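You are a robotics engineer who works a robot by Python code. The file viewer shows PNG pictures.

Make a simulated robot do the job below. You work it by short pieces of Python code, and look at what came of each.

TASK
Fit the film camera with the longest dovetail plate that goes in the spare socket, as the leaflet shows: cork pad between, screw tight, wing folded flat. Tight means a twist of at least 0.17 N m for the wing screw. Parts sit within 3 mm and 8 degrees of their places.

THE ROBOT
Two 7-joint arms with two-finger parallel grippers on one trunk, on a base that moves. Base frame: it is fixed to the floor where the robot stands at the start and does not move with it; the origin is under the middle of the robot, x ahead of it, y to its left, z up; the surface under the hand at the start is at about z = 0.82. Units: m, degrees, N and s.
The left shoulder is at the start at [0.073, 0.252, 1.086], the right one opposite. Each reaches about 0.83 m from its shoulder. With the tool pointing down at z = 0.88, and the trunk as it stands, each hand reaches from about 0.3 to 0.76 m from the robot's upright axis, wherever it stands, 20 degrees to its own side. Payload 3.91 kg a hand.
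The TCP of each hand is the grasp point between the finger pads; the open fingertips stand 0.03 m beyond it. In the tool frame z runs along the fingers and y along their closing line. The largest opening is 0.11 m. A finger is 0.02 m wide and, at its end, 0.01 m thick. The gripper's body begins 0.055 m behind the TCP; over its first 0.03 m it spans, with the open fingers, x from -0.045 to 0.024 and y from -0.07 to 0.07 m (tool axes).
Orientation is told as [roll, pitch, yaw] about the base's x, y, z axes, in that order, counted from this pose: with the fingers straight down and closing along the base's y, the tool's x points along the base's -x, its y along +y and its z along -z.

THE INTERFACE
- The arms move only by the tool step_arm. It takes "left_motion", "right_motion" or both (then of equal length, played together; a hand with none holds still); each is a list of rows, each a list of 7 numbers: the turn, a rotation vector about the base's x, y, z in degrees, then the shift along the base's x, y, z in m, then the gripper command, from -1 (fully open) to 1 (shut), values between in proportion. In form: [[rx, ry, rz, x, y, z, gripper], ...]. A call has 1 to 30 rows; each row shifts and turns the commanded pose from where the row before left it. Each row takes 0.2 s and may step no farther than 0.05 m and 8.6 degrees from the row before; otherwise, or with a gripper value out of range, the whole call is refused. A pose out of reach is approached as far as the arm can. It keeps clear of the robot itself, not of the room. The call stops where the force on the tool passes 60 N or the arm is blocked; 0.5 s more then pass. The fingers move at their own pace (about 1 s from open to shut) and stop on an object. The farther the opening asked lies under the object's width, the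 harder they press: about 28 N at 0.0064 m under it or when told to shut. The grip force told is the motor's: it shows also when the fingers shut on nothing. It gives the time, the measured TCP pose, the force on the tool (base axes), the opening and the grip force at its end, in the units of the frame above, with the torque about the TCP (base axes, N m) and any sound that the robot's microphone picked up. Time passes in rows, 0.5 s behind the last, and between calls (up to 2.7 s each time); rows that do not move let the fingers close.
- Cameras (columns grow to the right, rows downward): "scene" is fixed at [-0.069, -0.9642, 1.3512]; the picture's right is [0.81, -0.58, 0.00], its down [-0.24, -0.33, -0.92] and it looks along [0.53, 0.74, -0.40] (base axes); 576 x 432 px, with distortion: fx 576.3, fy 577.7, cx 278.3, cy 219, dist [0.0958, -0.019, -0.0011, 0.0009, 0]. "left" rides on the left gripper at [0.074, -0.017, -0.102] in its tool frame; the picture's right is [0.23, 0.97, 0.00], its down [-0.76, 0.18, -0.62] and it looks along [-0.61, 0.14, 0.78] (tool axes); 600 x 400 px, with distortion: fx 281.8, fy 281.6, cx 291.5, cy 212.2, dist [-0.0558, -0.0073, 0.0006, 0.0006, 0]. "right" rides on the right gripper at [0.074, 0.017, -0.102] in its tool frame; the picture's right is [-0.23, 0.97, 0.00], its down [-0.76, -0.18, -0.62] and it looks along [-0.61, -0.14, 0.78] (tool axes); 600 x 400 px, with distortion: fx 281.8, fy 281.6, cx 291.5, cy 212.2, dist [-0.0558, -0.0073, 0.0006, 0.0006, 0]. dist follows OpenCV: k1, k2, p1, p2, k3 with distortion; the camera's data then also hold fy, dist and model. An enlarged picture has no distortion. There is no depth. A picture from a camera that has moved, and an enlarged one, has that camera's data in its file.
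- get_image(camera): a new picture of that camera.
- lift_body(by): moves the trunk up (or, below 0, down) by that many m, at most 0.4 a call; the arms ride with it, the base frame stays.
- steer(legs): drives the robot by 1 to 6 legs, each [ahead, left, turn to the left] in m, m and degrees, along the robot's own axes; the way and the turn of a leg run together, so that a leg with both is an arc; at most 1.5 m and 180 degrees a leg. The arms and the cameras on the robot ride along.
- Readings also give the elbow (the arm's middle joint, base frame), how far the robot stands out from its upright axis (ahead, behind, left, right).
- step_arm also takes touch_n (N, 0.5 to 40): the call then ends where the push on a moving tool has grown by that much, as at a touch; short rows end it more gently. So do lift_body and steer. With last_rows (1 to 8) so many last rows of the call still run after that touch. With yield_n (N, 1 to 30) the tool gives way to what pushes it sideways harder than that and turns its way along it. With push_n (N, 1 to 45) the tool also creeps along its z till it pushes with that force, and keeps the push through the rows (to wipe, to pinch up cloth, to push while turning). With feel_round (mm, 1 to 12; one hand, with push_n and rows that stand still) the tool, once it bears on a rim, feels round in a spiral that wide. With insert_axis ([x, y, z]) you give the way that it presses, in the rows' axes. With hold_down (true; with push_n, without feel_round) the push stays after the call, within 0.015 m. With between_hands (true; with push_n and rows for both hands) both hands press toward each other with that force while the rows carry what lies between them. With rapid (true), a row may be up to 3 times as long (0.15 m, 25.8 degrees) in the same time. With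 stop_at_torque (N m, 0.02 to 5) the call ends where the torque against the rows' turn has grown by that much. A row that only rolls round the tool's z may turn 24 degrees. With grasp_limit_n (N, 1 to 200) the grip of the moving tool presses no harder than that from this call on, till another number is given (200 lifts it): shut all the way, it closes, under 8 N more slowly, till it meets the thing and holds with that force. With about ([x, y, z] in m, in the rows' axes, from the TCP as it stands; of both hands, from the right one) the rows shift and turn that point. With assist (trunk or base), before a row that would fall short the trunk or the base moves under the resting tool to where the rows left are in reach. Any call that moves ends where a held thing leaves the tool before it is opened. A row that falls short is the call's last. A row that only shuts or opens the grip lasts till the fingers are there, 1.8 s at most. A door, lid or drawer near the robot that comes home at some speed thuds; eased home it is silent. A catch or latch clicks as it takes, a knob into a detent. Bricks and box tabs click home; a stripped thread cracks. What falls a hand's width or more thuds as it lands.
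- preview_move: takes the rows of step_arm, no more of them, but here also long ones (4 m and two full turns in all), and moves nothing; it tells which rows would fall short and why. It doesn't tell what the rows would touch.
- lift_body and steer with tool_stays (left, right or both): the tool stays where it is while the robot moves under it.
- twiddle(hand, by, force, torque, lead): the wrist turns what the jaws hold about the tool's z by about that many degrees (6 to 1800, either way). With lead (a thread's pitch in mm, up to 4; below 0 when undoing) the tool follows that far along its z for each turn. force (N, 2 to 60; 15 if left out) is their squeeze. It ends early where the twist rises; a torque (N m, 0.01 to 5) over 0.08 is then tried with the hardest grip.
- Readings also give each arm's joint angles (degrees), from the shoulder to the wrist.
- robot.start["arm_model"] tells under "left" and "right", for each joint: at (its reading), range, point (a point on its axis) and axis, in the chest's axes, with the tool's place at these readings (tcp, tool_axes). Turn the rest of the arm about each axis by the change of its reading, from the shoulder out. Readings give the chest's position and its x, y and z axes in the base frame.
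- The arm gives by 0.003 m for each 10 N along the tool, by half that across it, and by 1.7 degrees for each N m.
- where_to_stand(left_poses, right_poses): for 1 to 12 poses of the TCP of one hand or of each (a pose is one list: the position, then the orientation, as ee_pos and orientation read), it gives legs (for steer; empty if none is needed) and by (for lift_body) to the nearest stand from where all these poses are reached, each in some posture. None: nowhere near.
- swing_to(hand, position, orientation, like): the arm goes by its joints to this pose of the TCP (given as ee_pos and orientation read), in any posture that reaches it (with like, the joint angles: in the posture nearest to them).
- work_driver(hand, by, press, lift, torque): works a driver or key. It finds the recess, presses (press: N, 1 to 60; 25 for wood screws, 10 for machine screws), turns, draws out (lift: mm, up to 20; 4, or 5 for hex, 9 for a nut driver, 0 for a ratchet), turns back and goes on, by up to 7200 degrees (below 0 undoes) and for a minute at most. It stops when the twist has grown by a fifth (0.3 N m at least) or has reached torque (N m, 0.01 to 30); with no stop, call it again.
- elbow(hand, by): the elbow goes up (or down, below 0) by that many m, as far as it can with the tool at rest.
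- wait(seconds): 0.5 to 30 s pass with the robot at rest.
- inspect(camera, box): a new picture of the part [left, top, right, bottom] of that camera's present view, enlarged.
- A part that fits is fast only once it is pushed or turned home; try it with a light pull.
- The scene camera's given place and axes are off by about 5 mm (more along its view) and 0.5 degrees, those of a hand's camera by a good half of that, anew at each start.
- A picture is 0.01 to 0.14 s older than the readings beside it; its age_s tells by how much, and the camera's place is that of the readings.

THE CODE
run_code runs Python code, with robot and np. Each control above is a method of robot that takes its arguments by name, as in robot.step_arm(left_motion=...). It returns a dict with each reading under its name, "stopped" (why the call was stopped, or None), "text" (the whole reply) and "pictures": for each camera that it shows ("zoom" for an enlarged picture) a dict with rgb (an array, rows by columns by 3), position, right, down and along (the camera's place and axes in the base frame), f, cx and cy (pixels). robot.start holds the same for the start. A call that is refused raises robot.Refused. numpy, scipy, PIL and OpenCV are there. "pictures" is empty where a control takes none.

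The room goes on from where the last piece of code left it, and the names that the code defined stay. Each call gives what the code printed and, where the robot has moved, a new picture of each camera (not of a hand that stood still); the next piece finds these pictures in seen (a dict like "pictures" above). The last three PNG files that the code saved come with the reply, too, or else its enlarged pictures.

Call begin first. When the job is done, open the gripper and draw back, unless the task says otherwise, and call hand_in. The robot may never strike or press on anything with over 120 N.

Request:
begin()

```text
The code runs in /workdir/runs/start0.
time: 0.0
left_ee_pos: [0.4154, 0.1172, 1.1583]
left_orientation: [0.0, 0.0, 0.0]
left_force: [0.6, -0.7, 0.4]
left_ft_torque: [-0.02, -0.01, 0.01]
left_opening: 0.1101
left_grasp_force: 0.1
left_joint angles: [143.1, 28.6, -70.7, 101.4, -62.5, 113.7, -97.8]
left_elbow: [0.3515, 0.3882, 1.2124]
right_ee_pos: [0.3829, -0.2017, 1.1269]
right_orientation: [0.0, 0.0, 0.1]
right_force: [-0.2, -0.4, -1.2]
right_ft_torque: [-0.01, -0.02, 0.01]
right_opening: 0.11
right_grasp_force: 0.0
right_joint angles: [140.4, 45.3, -69.1, 116.4, -60.0, 113.3, -100.0]
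right_elbow: [0.3064, -0.4688, 1.1815]
trunk travel left (down, up): [-0.35, 0.164]
robot x, y, heading: [0.0024, -0.0023, 0.0]
stands out: [0.464, 0.306, 0.458, 0.542]
chest position: [0.0546, 0.0007, 1.0959]
chest axes: [[0.8595, 0.0, -0.5112], [0.0, 1.0, 0.0], [0.5112, 0.0, 0.8595]]
at 0 s; pictures: scene, right, left
```

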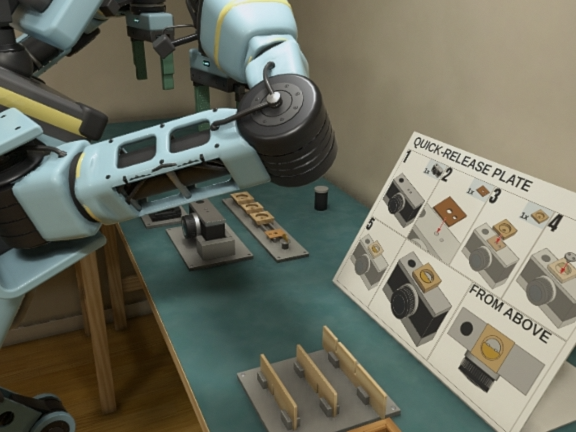

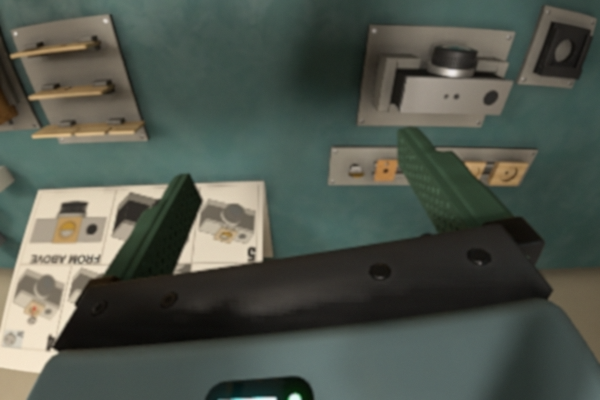

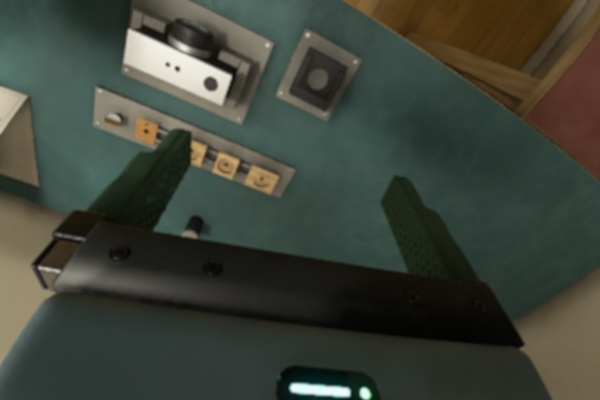

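```python
from PIL import Image
import os
print(robot.start.keys())
def save(p,name):
    Image.fromarray(np.asarray(p['rgb']).astype('uint8')).save(name)
r=robot.inspect(camera='scene',box=[330,125,576,432]); save(r['pictures']['zoom'],'leaflet.png')
print(r['pictures']['zoom']['rgb'].shape, {k:v for k,v in r['pictures']['zoom'].items() if k!='rgb'})
r=robot.inspect(camera='scene',box=[130,170,330,290]); save(r['pictures']['zoom'],'parts.png')
r=robot.inspect(camera='left',box=[80,0,380,220]); save(r['pictures']['zoom'],'partsL.png')
for c in robot.start['pictures']:
    print(c,{k:v for k,v in robot.start['pictures'][c].items() if k!='rgb'})
print(robot.start['arm_model'])
```

```text
dict_keys(['stopped', 'text', 'time', 'left_ee_pos', 'left_orientation', 'left_force', 'left_ft_torque', 'left_opening', 'left_grasp_force', 'left_joint angles', 'left_elbow', 'right_ee_pos', 'right_orientation', 'right_force', 'right_ft_torque', 'right_opening', 'right_grasp_force', 'right_joint angles', 'right_elbow', 'trunk travel left (down, up)', 'robot x, y, heading', 'stands out', 'chest position', 'chest axes', 'pictures', 'arm_model'])
(435, 576, 3) {'position': array([-0.069 , -0.9642,  1.3512]), 'right': array([ 0.8114, -0.5844,  0.    ]), 'down': array([-0.2355, -0.3269, -0.9153]), 'along': array([ 0.5349,  0.7427, -0.4029]), 'f': 826.8, 'cx': 158.0, 'cy': 133.9, 'age_s': 0.038}
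scene {'position': array([-0.069 , -0.9642,  1.3512]), 'right': array([ 0.8114, -0.5844,  0.    ]), 'down': array([-0.2355, -0.3269, -0.9153]), 'along': array([ 0.5349,  0.7427, -0.4029]), 'f': 576.3, 'cx': 278.3, 'cy': 219.0, 'fy': 577.7, 'dist': array([ 0.0958, -0.019 , -0.0011,  0.0009,  0.    ]), 'model': 'radial', 'age_s': 0.038}
right {'position': array([ 0.3107, -0.1842,  1.2294]), 'right': array([ 2.279e-01,  9.737e-01, -2.000e-04]), 'down': array([ 0.7626, -0.1784,  0.6218]), 'along': array([ 0.6054, -0.1419, -0.7832]), 'f': 281.8, 'cx': 291.5, 'cy': 212.2, 'fy': 281.6, 'dist': array([-0.0558, -0.0073,  0.0006,  0.0006,  0.    ]), 'model': 'radial', 'age_s': 0.045}
left {'position': array([0.3435, 0.0992, 1.2577]), 'right': array([-0.2264,  0.9741, -0.0015]), 'down': array([0.7614, 0.1778, 0.6234]), 'along': array([ 0.6075,  0.1401, -0.7819]), 'f': 281.8, 'cx': 291.5, 'cy': 212.2, 'fy': 281.6, 'dist': array([-0.0558, -0.0073,  0.0006,  0.0006,  0.    ]), 'model': 'radial', 'age_s': 0.028}
{'left': {'at': [143.1, 28.57, -70.65, 101.4, -62.54, 113.69, -97.81], 'range': [[-66.0, 170.0], [-23.0, 147.0], [-147.0, 147.0], [2.0, 144.0], [-164.0, 164.0], [-115.0, 115.0], [-172.0, 172.0]], 'point': [[0.02, 0.182, 0.0], [0.02, 0.252, 0.0], [0.0726, 0.2998, 0.0701], [0.1957, 0.3863, 0.2505], [0.2015, 0.3063, 0.3148], [0.181, 0.1169, 0.4004], [0.2091, 0.1169, 0.3532]], 'axis': [[0.0, -1.0, 0.0], [-0.7997, 0.0, 0.6004], [-0.5273, -0.4783, -0.7023], [0.8497, -0.2909, -0.4398], [0.0983, 0.9068, -0.41], [0.8515, 0.1366, 0.5063], [-0.5112, 0.0009, 0.8595]], 'slides': [False, False, False, False, False, False, False], 'tcp': [0.2781, 0.1167, 0.2371], 'tool_axes': [[-0.8595, -0.0008, -0.5112], [-0.0002, 1.0, -0.0012], [0.5112, -0.0009, -0.8595]]}, 'right': {'at': [140.37, 45.33, -69.13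, 116.37, -59.96, 113.31, -100.0], 'range': [[-66.0, 170.0], [-23.0, 147.0], [-147.0, 147.0], [2.0, 144.0], [-164.0, 164.0], [-115.0, 115.0], [-172.0, 172.0]], 'point': [[0.02, -0.182, 0.0], [0.02, -0.252, 0.0], [0.0648, -0.323, 0.0541], [0.1737, -0.469, 0.2024], [0.1813, -0.3904, 0.2682], [0.1677, -0.2015, 0.3563], [0.1958, -0.2015, 0.309]], 'axis': [[0.0, -1.0, 0.0], [0.7702, 0.0, -0.6378], [0.4484, -0.7112, 0.5414], [-0.8813, -0.2505, 0.4008], [-0.0653, 0.9044, 0.4216], [-0.8464, 0.1736, -0.5035], [0.5112, 0.0, -0.8594]], 'slides': [False, False, False, False, False, False, False], 'tcp': [0.2648, -0.2015, 0.193], 'tool_axes': [[-0.8594, 0.0, -0.5112], [0.0, 1.0, 0.0001], [0.5112, 0.0, -0.8594]]}}
at 0 s; pictures: leaflet.png, parts.png, partsL.png
```

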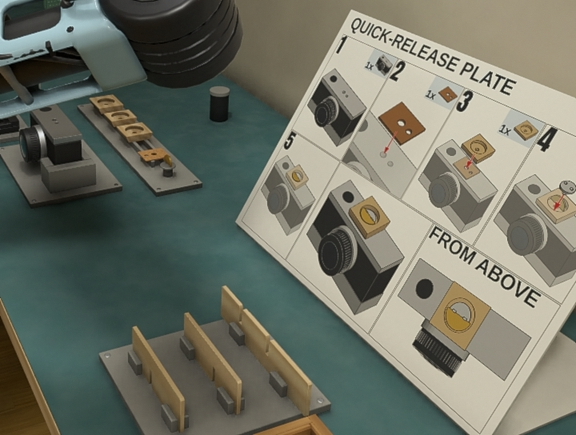

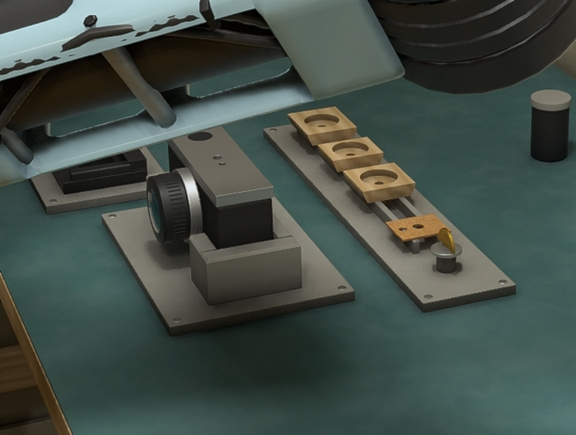

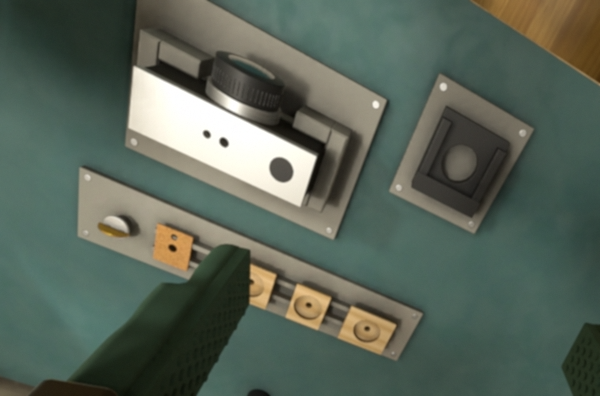

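```python
r=robot.inspect(camera='scene',box=[375,145,495,265]); save(r['pictures']['zoom'],'l1.png')
r=robot.inspect(camera='scene',box=[456,180,576,320]); save(r['pictures']['zoom'],'l2.png')
r=robot.inspect(camera='scene',box=[335,225,465,355]); save(r['pictures']['zoom'],'l3.png')
```

```text
at 0 s; pictures: l1.png, l2.png, l3.png
```

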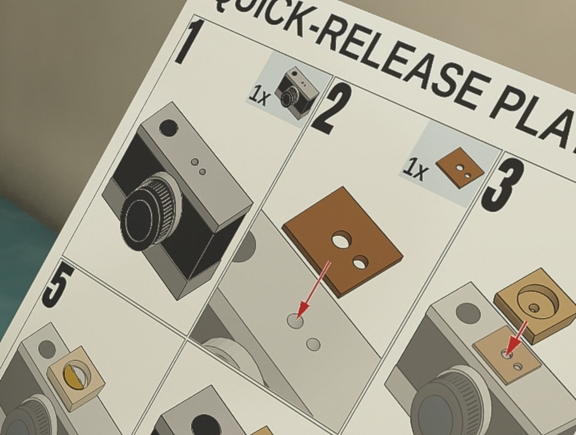

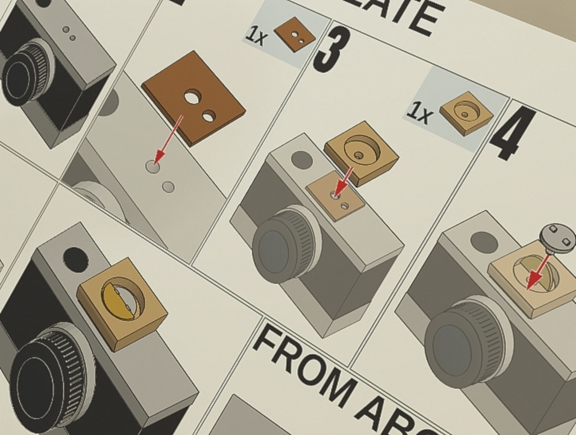

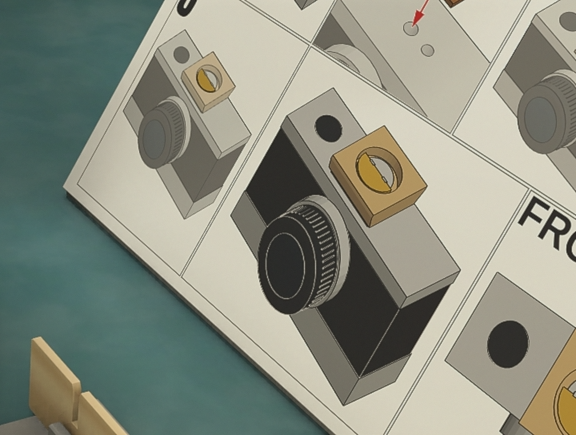

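```python
r=robot.inspect(camera='scene',box=[430,285,560,415]); save(r['pictures']['zoom'],'l4.png')
r=robot.inspect(camera='right',box=[0,170,280,380]); save(r['pictures']['zoom'],'l5.png')
r=robot.inspect(camera='right',box=[320,0,600,200]); save(r['pictures']['zoom'],'l6.png')
```

```text
at 0 s; pictures: l4.png, l5.png, l6.png
```

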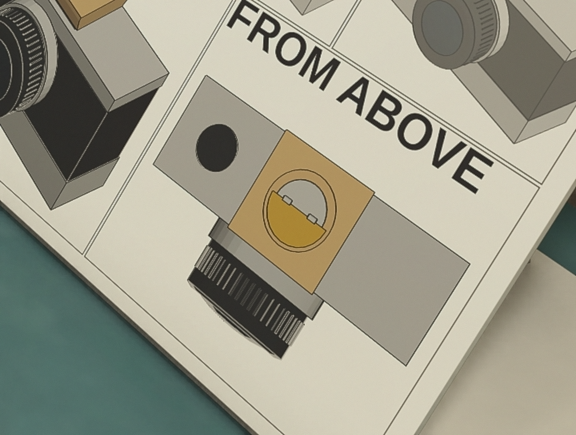

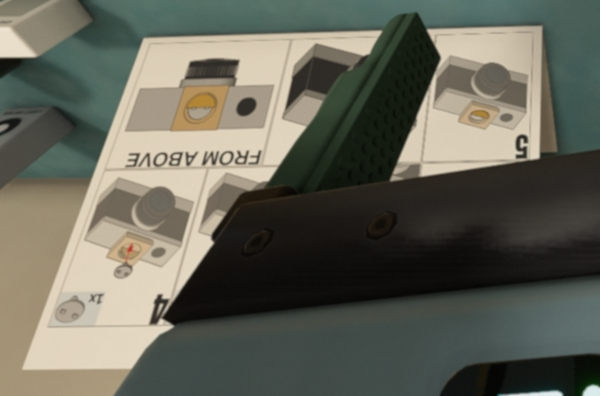

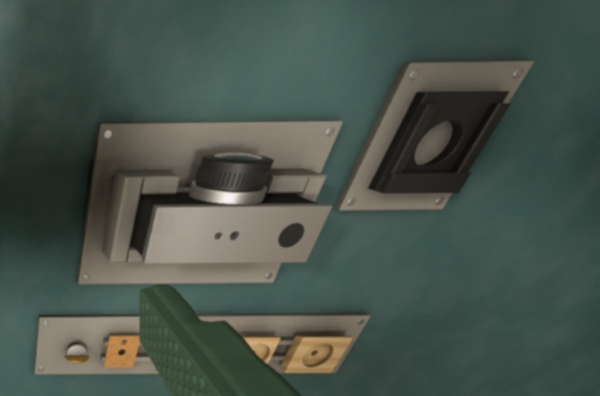

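```python
import cv2
from scipy.spatial.transform import Rotation as Rot
np.set_printoptions(precision=4,suppress=True,linewidth=160)
def ray(p,u,v):
    fx=p['f'];fy=p.get('fy',fx)
    if 'dist' in p:
        K=np.array([[fx,0,p['cx']],[0,fy,p['cy']],[0,0,1.]])
        x,y=cv2.undistortPoints(np.array([[[u,v]]],float),K,np.array(p['dist'],float))[0,0]
    else:
        x=(u-p['cx'])/fx;y=(v-p['cy'])/fy
    d=x*np.array(p['right'])+y*np.array(p['down'])+np.array(p['along'])
    return np.array(p['position'],float),d/np.linalg.norm(d)
def onz(p,u,v,z):
    o,d=ray(p,u,v);return o+d*(z-o[2])/d[2]
def tri(obs):
    A=np.zeros((3,3));b=np.zeros(3);L=[]
    for p,u,v in obs:
        o,d=ray(p,u,v);M=np.eye(3)-np.outer(d,d);A+=M;b+=M@o;L.append((o,M))
    X=np.linalg.solve(A,b)
    return X,[round(float(np.linalg.norm(M@(X-o))*1000),2) for o,M in L]
def proj(p,X):
    X=np.atleast_2d(np.array(X,float))-np.array(p['position'])
    c=np.stack([X@np.array(p['right']),X@np.array(p['down']),X@np.array(p['along'])],1)
    x=c[:,0]/c[:,2];y=c[:,1]/c[:,2]
    if 'dist' in p:
        k1,k2,p1,p2,k3=p['dist'];r2=x*x+y*y;f=1+k1*r2+k2*r2*r2+k3*r2**3
        x,y=x*f+2*p1*x*y+p2*(r2+2*x*x), y*f+p1*(r2+2*y*y)+2*p2*x*y
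    return np.stack([p['f']*x+p['cx'],p.get('fy',p['f'])*y+p['cy']],1)
S=robot.start['pictures']
L0,R0,S0=S['left'],S['right'],S['scene']
print('cam hole',tri([(L0,177,68),(R0,456,96)]))
print('cam hole2',tri([(L0,168,65),(R0,447,96)]))
print('black dot',tri([(L0,211,84),(R0,491,98)]))
print('socket',tri([(L0,318,78),(R0,563,50)]))
print('screw',tri([(L0,114,119),(R0,356,171)]))
print('pad',tri([(L0,146,131),(R0,386,171)]))
print('plate3',tri([(L0,262,180),(R0,509,174)]))
print('base corner',tri([(L0,267,45),(R0,511,35)]))
print('base corner',tri([(L0,242,119),(R0,481,124)]))
```

```text
cam hole (array([ 0.4424, -0.0186,  0.8963]), [0.85, 0.85])
cam hole2 (array([ 0.4407, -0.0292,  0.8962]), [0.44, 0.44])
black dot (array([0.4522, 0.023 , 0.8978]), [1.0, 1.0])
socket (array([0.4296, 0.1565, 0.8339]), [0.94, 0.94])
screw (array([ 0.5532, -0.1358,  0.8384]), [1.26, 1.26])
pad (array([ 0.565 , -0.0882,  0.8358]), [1.73, 1.73])
plate3 (array([0.6073, 0.1074, 0.847 ]), [1.61, 1.61])
base corner (array([0.4031, 0.0792, 0.8316]), [0.88, 0.88])
base corner (array([0.5182, 0.0585, 0.8266]), [3.2, 3.2])
at 0 s; pictures: none, as the robot has not moved
```

```python
RD=np.diag([-1.,1,-1])
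def Rof(o): return Rot.from_euler('xyz',o,degrees=True).as_matrix()@RD
def oof(R): return Rot.from_matrix(R@RD).as_euler('xyz',degrees=True)
st=dict(robot.start)
grip={'left':-1.,'right':-1.}
def upd(r):
    for k,v in r.items():
        if k not in('pictures',): st[k]=v
    return r
def pose(h): return np.array(st[h+'_ee_pos'],float),Rof(st[h+'_orientation'])
def rows_to(h,p,R=None,g=None,step=0.03,ang=6.,frm=None,nmin=1):
    p0,R0_=pose(h) if frm is None else frm
    if R is None: R=R0_
    if g is None: g=grip[h]
    dp=np.array(p,float)-p0; rv=Rot.from_matrix(R@R0_.T).as_rotvec(degrees=True)
    n=int(max(nmin,np.ceil(np.linalg.norm(dp)/step),np.ceil(np.linalg.norm(rv)/ang)))
    return [[*map(float,rv/n),*map(float,dp/n),float(g)] for _ in range(n)]
def brief(h,r=None):
    print(h,'t',st['time'],'pos',np.array(st[h+'_ee_pos']),'ori',st[h+'_orientation'],'F',st[h+'_force'],'T',st[h+'_ft_torque'],'open',st[h+'_opening'],'gf',st[h+'_grasp_force'],'stopped',st['stopped'])
def step(h,rows,**kw):
    r=None
    for i in range(0,len(rows),30):
        r=upd(robot.step_arm(**{h+'_motion':rows[i:i+30]},**kw))
        grip[h]=rows[min(i+29,len(rows)-1)][6]
        if r['stopped']: print('STOPPED',r['stopped']);break
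    return r
def goto(h,p,R=None,g=None,stp=0.03,ang=6.,quiet=False,**kw):
    r=step(h,rows_to(h,p,R,g,stp,ang),**kw)
    if not quiet: brief(h)
    return r
def prev(h,p,R=None):
    r=robot.preview_move(**{h+'_motion':rows_to(h,p,R,None,0.05,8.)[:30]});print(r['text'])
CAMP={'left':np.array([0.074,-0.017,-0.102]),'right':np.array([0.074,0.017,-0.102])}
for h in ('left','right'):
    p,R=np.array(robot.start[h+'_ee_pos']),Rof(robot.start[h+'_orientation'])
    c=S[h];print(h,R.T@(c['position']-p),R.T@c['right'],R.T@c['down'],R.T@c['along'])
prev('left',[0.43,0.157,0.92],Rof([0,30,0]))
prev('left',[0.60,0.06,0.92],Rof([0,30,0]))
prev('left',[0.44,-0.02,0.98],Rof([0,30,0]))
```

```text
left [ 0.0719 -0.018  -0.0994] [0.2264 0.9741 0.0015] [-0.7614  0.1778 -0.6234] [-0.6075  0.1401  0.7819]
right [ 0.0722  0.0176 -0.1025] [-0.2296  0.9733  0.0002] [-0.7623 -0.1797 -0.6218] [-0.6052 -0.143   0.7832]
every row is in reach
left hand would fall short: row 7 (row 7: joint 6 at its end (1 is at the shoulder); short by 0.01 m and 1.0 degrees; no clear posture reaches the last pose from here; it does with the base 0.1 m ahead and 0.0 to the left; it does with the tool turned by [0.0, -30.0, 0.0] degrees about the base axes; with assist the robot looks for a place from which the rows are in reach)
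every row is in reach
at 0 s; pictures: scene
```

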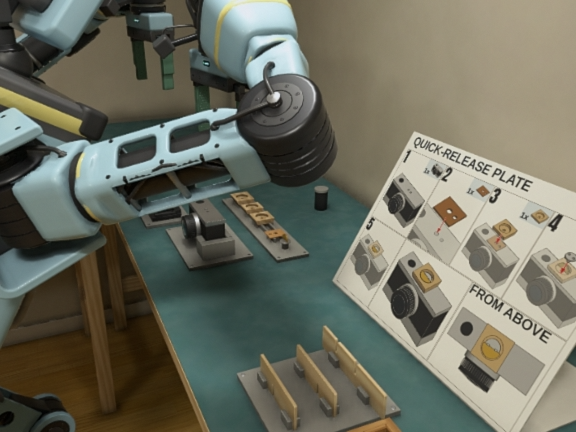

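```python
views={}
def snap(cam,name,X=None,half=50,box=None,show=True):
    """enlarged picture round 3D point X"""
    full=robot.get_image(camera=cam)['pictures'][cam]
    views[name+'_full']=full
    if box is None:
        u,v=proj(full,X)[0]
        H,W=full['rgb'].shape[:2]
        hw=half*W/H
        u=min(max(u,hw),W-hw);v=min(max(v,half),H-half)
        box=[int(round(u-hw)),int(round(v-half)),int(round(u+hw)),int(round(v+half))]
    z=robot.inspect(camera=cam,box=box)['pictures']['zoom']
    views[name]=z
    if show: save(z,name+'.png')
    return z
goto('left',[0.43,0.157,0.93],Rof([0,30,-12]))
z=snap('left','sock1',[0.4296,0.1565,0.834],half=60)
print({k:v for k,v in z.items() if k!='rgb'})
```

```text
left t 2.2 pos [0.4291 0.1555 0.9289] ori [0.0, 29.8, -11.9] F [-0.1, -0.6, 0.3] T [-0.03, 0.0, -0.02] open 0.1101 gf 0.0 stopped None
{'position': array([0.4137, 0.1439, 1.0549]), 'right': array([0.0087, 0.9937, 0.1123]), 'down': array([ 0.9867, -0.0268,  0.1603]), 'along': array([ 0.1623,  0.1094, -0.9806]), 'f': 916.4, 'cx': 351.7, 'cy': 281.6, 'age_s': 0.046}
at 2 s; pictures: scene, left, sock1.png
```

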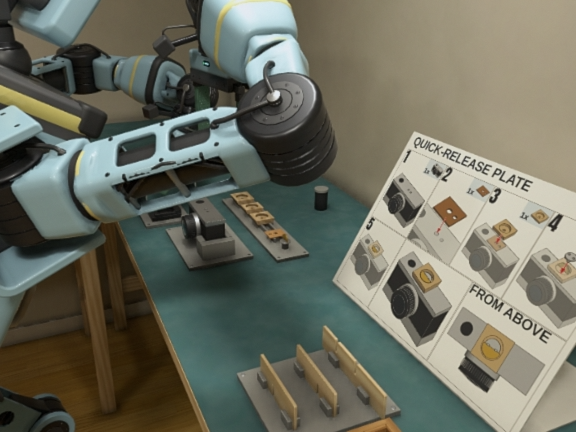

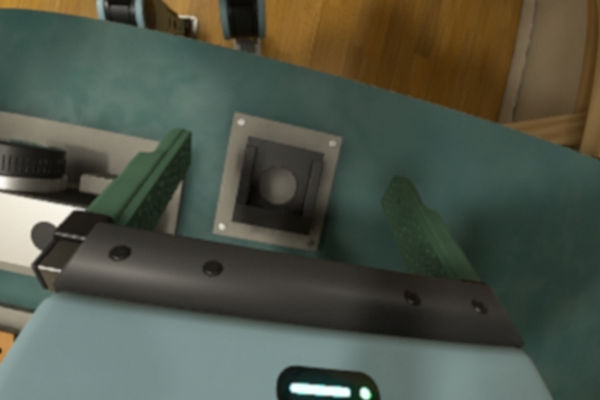

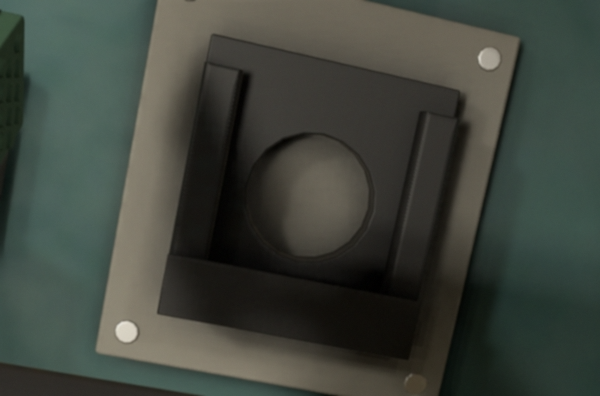

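```python
goto('left',[0.425,0.160,0.89],Rof([0,36,-12]))
z=snap('left','sock2',[0.4296,0.1565,0.834],half=66)
goto('left',[0.425,0.160,0.89],Rof([0,0,-12]))
z=snap('left','sock3',[0.4296,0.1565,0.834],half=66)
```

```text
left t 3.1 pos [0.4237 0.1622 0.8915] ori [0.0, 36.1, -12.0] F [-0.3, 0.1, 0.1] T [0.02, -0.03, 0.0] open 0.1101 gf 0.1 stopped None
left t 4.9 pos [0.4281 0.1605 0.8906] ori [-0.1, 0.5, -12.1] F [-0.1, -0.5, -0.1] T [-0.01, -0.01, 0.02] open 0.1101 gf 0.1 stopped None
at 5 s; pictures: scene, left, sock2.png, sock3.png
```

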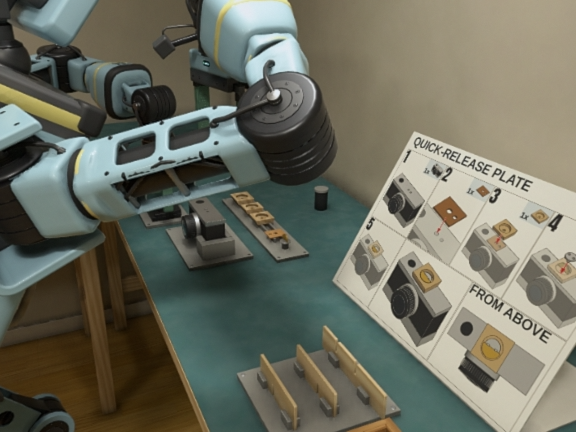

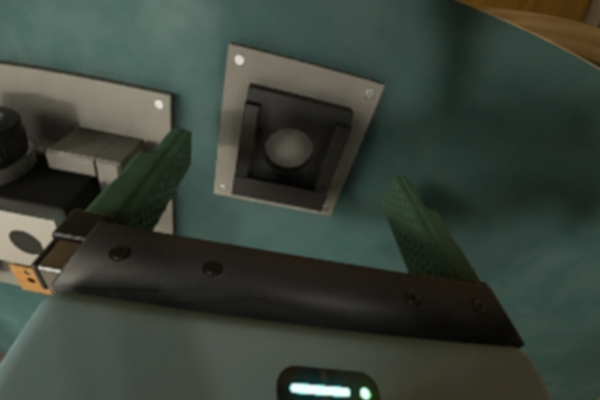

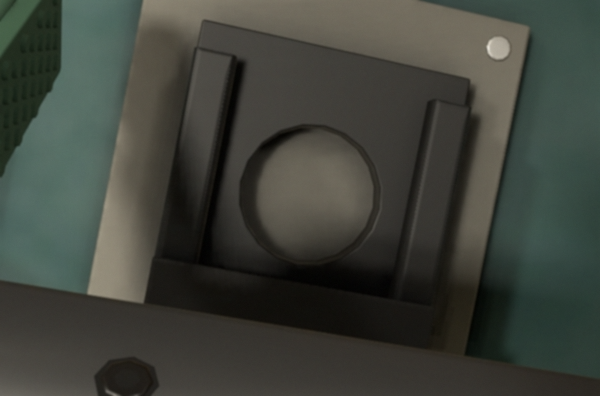

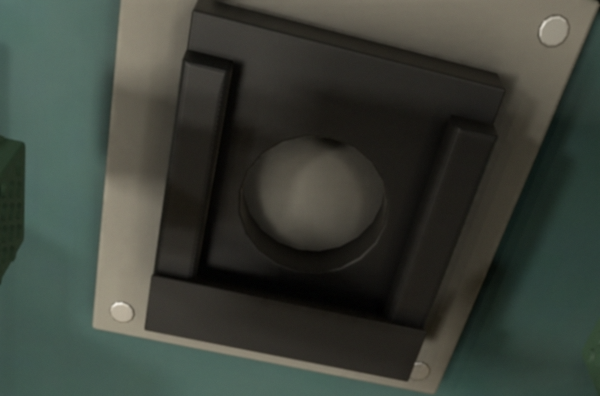

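```python
def enh(name,gam=0.5,scale=2,crop=None,out=None,grid=False):
    a=np.asarray(views[name]['rgb']).astype(float)/255
    if crop is not None: a=a[crop[1]:crop[3],crop[0]:crop[2]]
    a=a**gam
    lo,hi=np.percentile(a,0.5),np.percentile(a,99.5)
    a=np.clip((a-lo)/(hi-lo),0,1)
    im=cv2.resize((a*255).astype('uint8'),None,fx=scale,fy=scale,interpolation=cv2.INTER_CUBIC)
    Image.fromarray(im).save(out or name+'_e.png')
prev('left',[0.405,0.165,0.875],Rof([0,-28,-12]))
goto('left',[0.405,0.165,0.875],Rof([0,-28,-12]))
z=snap('left','sock4',[0.4296,0.1565,0.834],half=50,show=False)
enh('sock4');enh('sock2');enh('sock3')
```

```text
every row is in reach
left t 6.4 pos [0.4057 0.1647 0.8731] ori [0.0, -28.5, -12.0] F [0.6, -0.5, -0.5] T [-0.04, -0.01, 0.01] open 0.1101 gf 0.1 stopped None
at 6 s; pictures: scene, left, sock4_e.png, sock2_e.png, sock3_e.png
```

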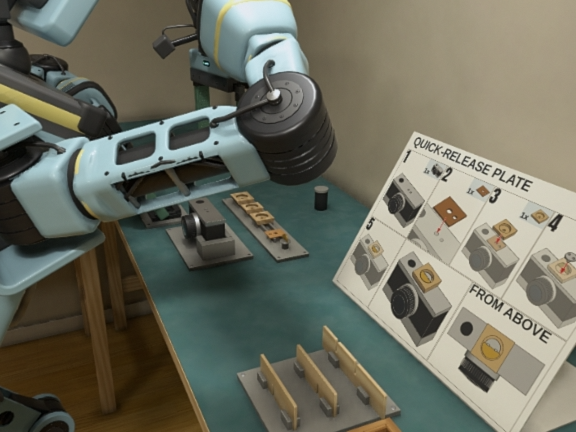

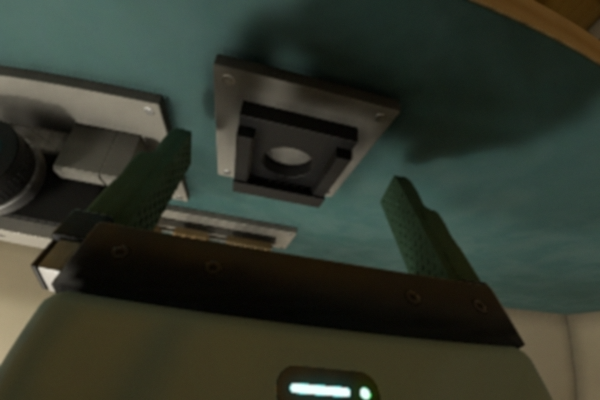

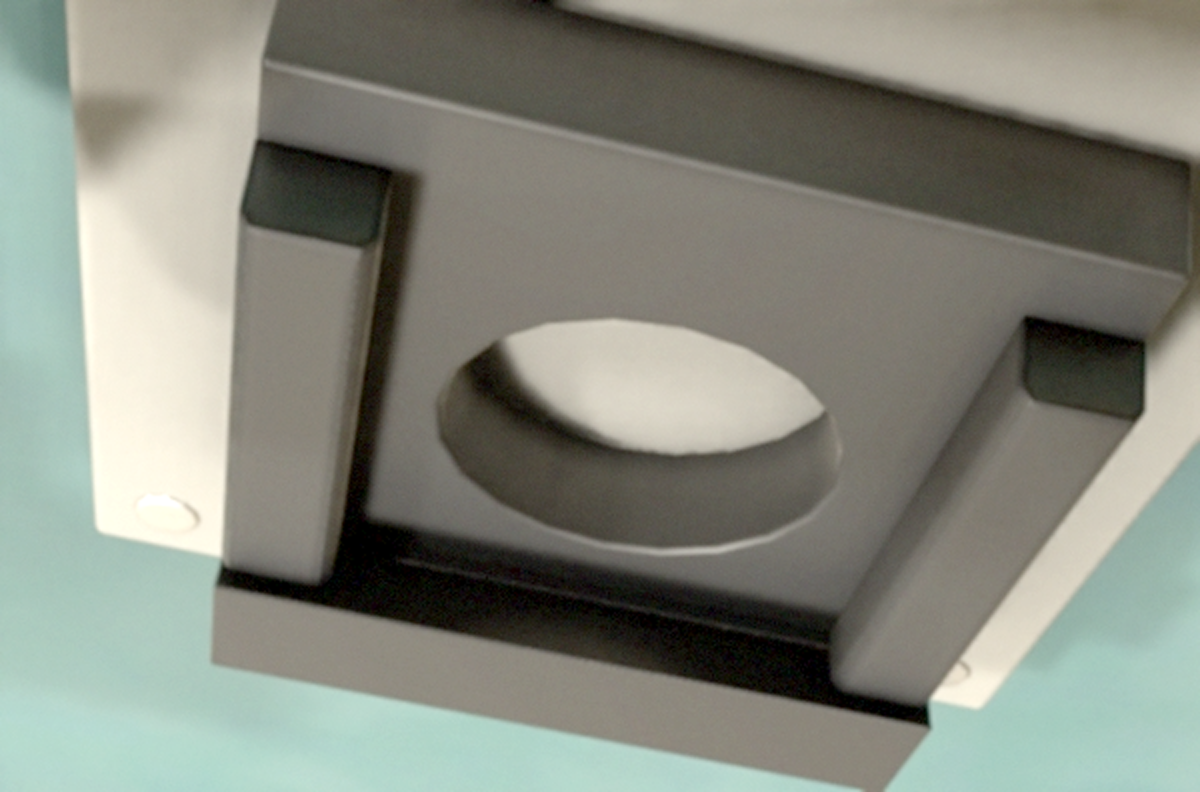

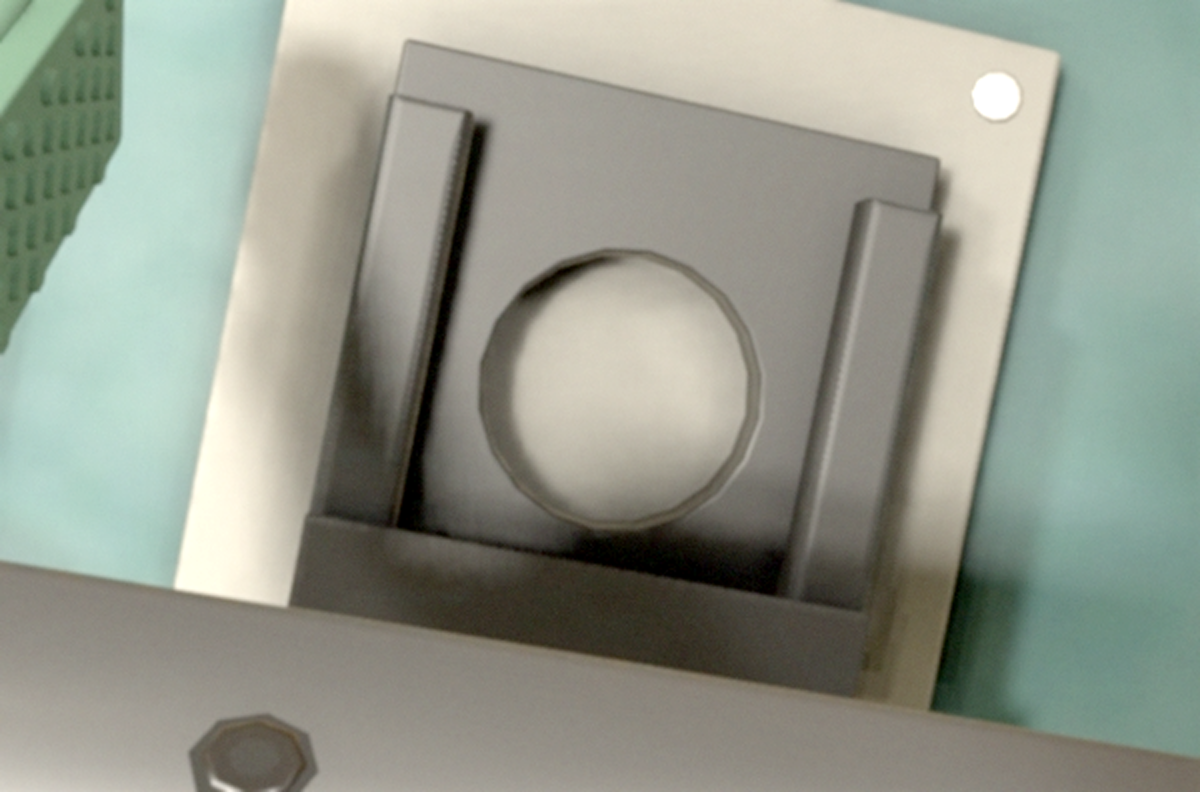

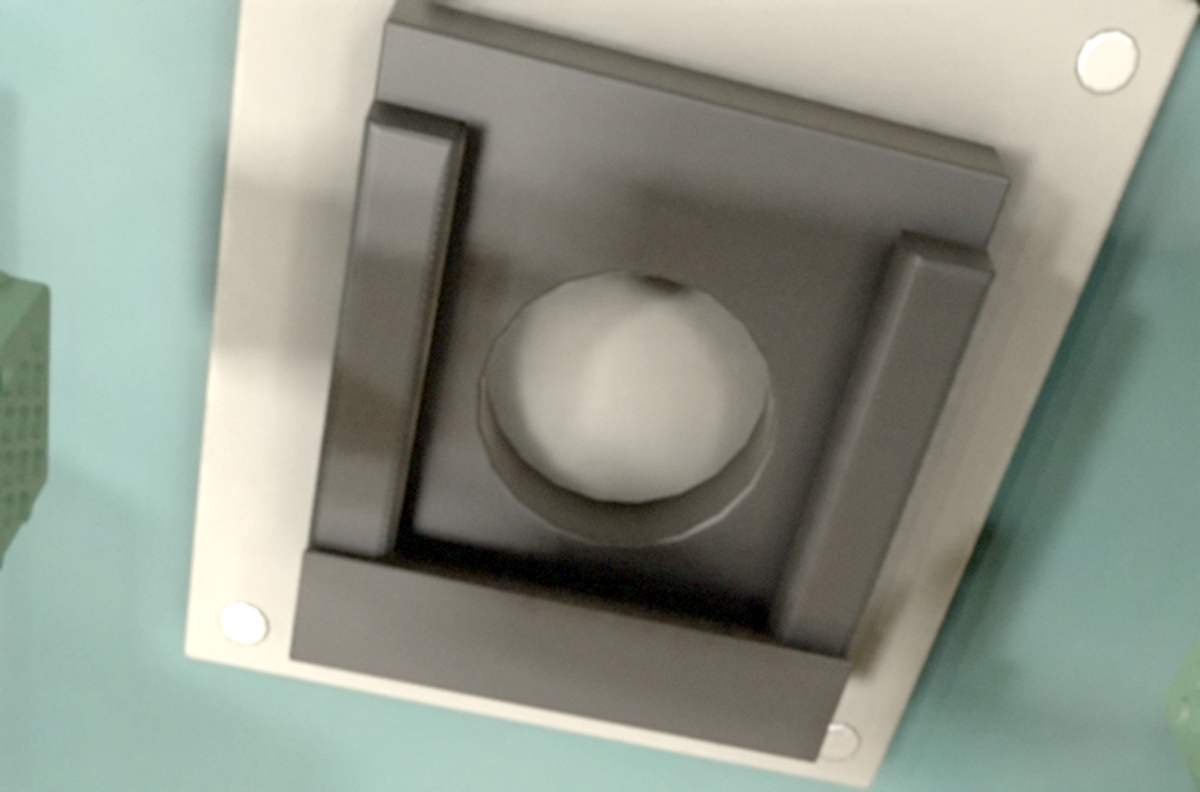

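```python
def T(*a,s=2):
    return tri([(views[n],(u+.5)/s-.5,(v+.5)/s-.5) for n,u,v in a])
A=T(('sock2',407,41),('sock3',387,21),('sock4',266,62));B=T(('sock2',939,158),('sock3',1009,178),('sock4',1187,278))
print(A,B,np.linalg.norm(A[0]-B[0]))
C=T(('sock3',467,123),('sock4',393,172));D=T(('sock3',901,232),('sock4',1027,317))
print(C,D,np.linalg.norm(C[0]-D[0]))
E=T(('sock2',308,517),('sock3',307,549),('sock4',217,585));F=T(('sock2',864,612),('sock3',850,660),('sock4',929,727))
print(E,F,np.linalg.norm(E[0]-F[0]))
goto('left',[0.44,0.16,0.96],Rof([0,0,-12]))
prev('left',[0.59,0.06,0.91],Rof([0,15,-12]))
```

```text
(array([0.3919, 0.1372, 0.8379]), [0.83, 0.3, 0.82]) (array([0.4043, 0.194 , 0.8382]), [0.89, 0.21, 0.87]) 0.05811857609452952
(array([0.4   , 0.1444, 0.8388]), [0.37, 0.37]) (array([0.4092, 0.185 , 0.8388]), [0.47, 0.47]) 0.041619441575666494
(array([0.4404, 0.1264, 0.8468]), [0.83, 0.34, 0.68]) (array([0.4523, 0.183 , 0.8474]), [1.08, 0.16, 0.98]) 0.057823849045704256
left t 7.9 pos [0.439  0.1587 0.9595] ori [0.1, 0.2, -12.2] F [0.2, 0.2, 0.5] T [0.01, -0.03, -0.03] open 0.1101 gf 0.1 stopped None
every row is in reach
at 8 s; pictures: scene, left
```

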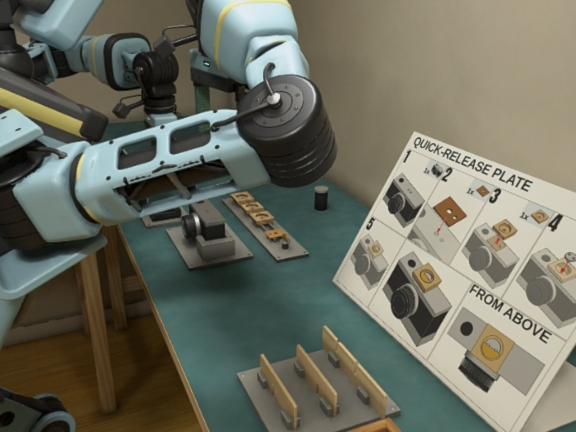

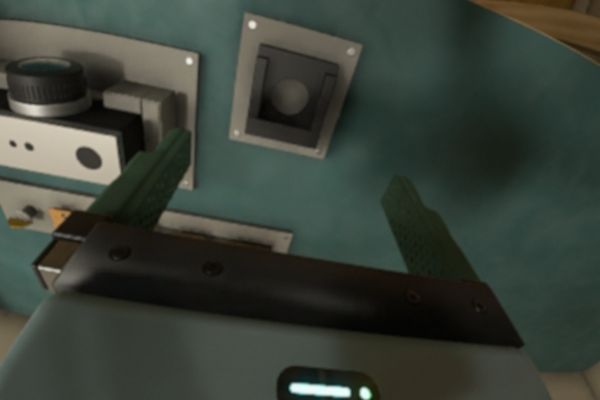

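```python
goto('left',[0.605,0.06,0.96],Rof([0,15,-12]))
goto('left',[0.605,0.06,0.92],Rof([0,20,-12]))
z=snap('left','pl1',[0.595,0.05,0.847],half=95,show=False);enh('pl1',1.0)
```

```text
left t 9.8 pos [0.6035 0.0595 0.9611] ori [-0.2, 15.2, -11.8] F [-0.1, -0.7, 0.0] T [0.0, -0.01, -0.01] open 0.1101 gf 0.0 stopped None
left t 10.5 pos [0.6071 0.0594 0.9225] ori [0.3, 19.7, -12.1] F [0.0, -0.1, -0.8] T [0.01, 0.0, 0.01] open 0.1101 gf 0.0 stopped None
at 11 s; pictures: scene, left, pl1_e.png
```

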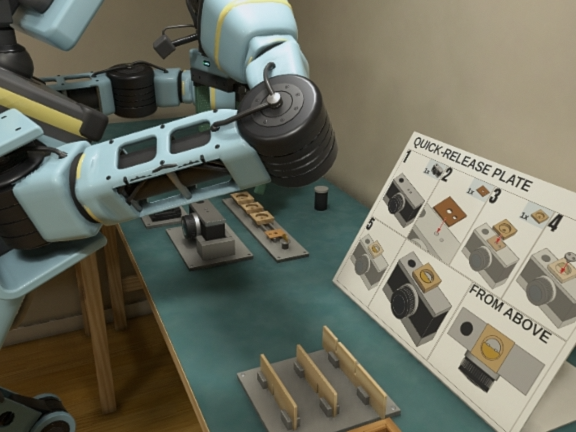

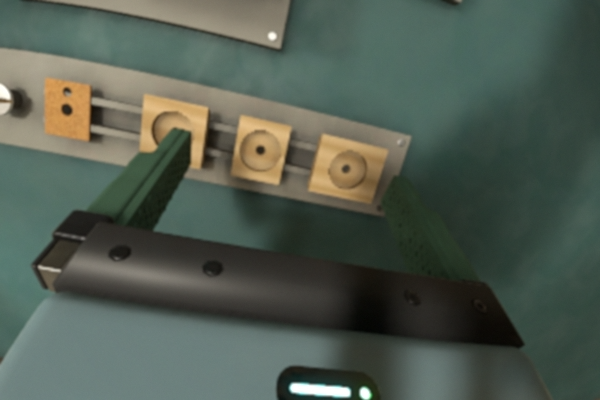

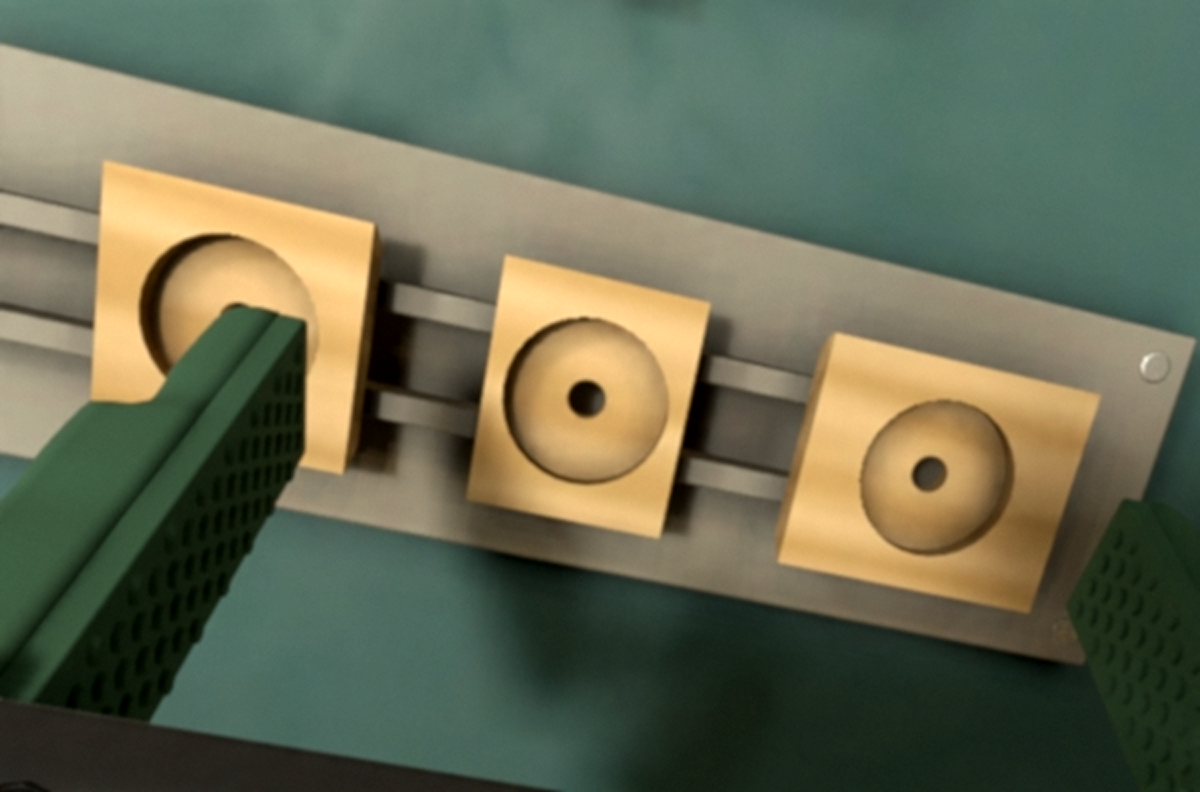

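```python
P={'A':onz(views['pl1'],114,156,0.847),'B':onz(views['pl1'],294,198,0.847),'C':onz(views['pl1'],469,238,0.847),'pad':np.array([0.565,-0.088,0.838]),'screw':np.array([0.553,-0.136,0.84])}
print(P)
for k in ['C','B','A']:
    X=P[k]
    goto('left',[X[0]+0.012,X[1]+0.005,0.905],Rof([0,20,-12]))
    snap('left','top'+k,X,half=52,show=False);enh('top'+k,1.0)
```

```text
{'A': array([ 0.5794, -0.0108,  0.847 ]), 'B': array([0.5931, 0.0465, 0.847 ]), 'C': array([0.6076, 0.108 , 0.847 ]), 'pad': array([ 0.565, -0.088,  0.838]), 'screw': array([ 0.553, -0.136,  0.84 ])}
left t 11.4 pos [0.621  0.1147 0.9057] ori [-0.3, 19.9, -11.9] F [0.1, -0.6, 0.2] T [-0.01, -0.03, 0.02] open 0.1101 gf 0.1 stopped None
left t 12.5 pos [0.6021 0.0504 0.9036] ori [0.2, 20.3, -12.3] F [-0.5, 0.3, -0.3] T [-0.01, 0.0, -0.01] open 0.1101 gf 0.1 stopped None
left t 13.3 pos [0.5946 0.0042 0.9036] ori [-0.1, 20.1, -11.8] F [0.3, 0.0, 0.8] T [0.06, 0.0, -0.01] open 0.1101 gf 0.1 stopped None
at 13 s; pictures: scene, left, topC_e.png, topB_e.png, topA_e.png
```

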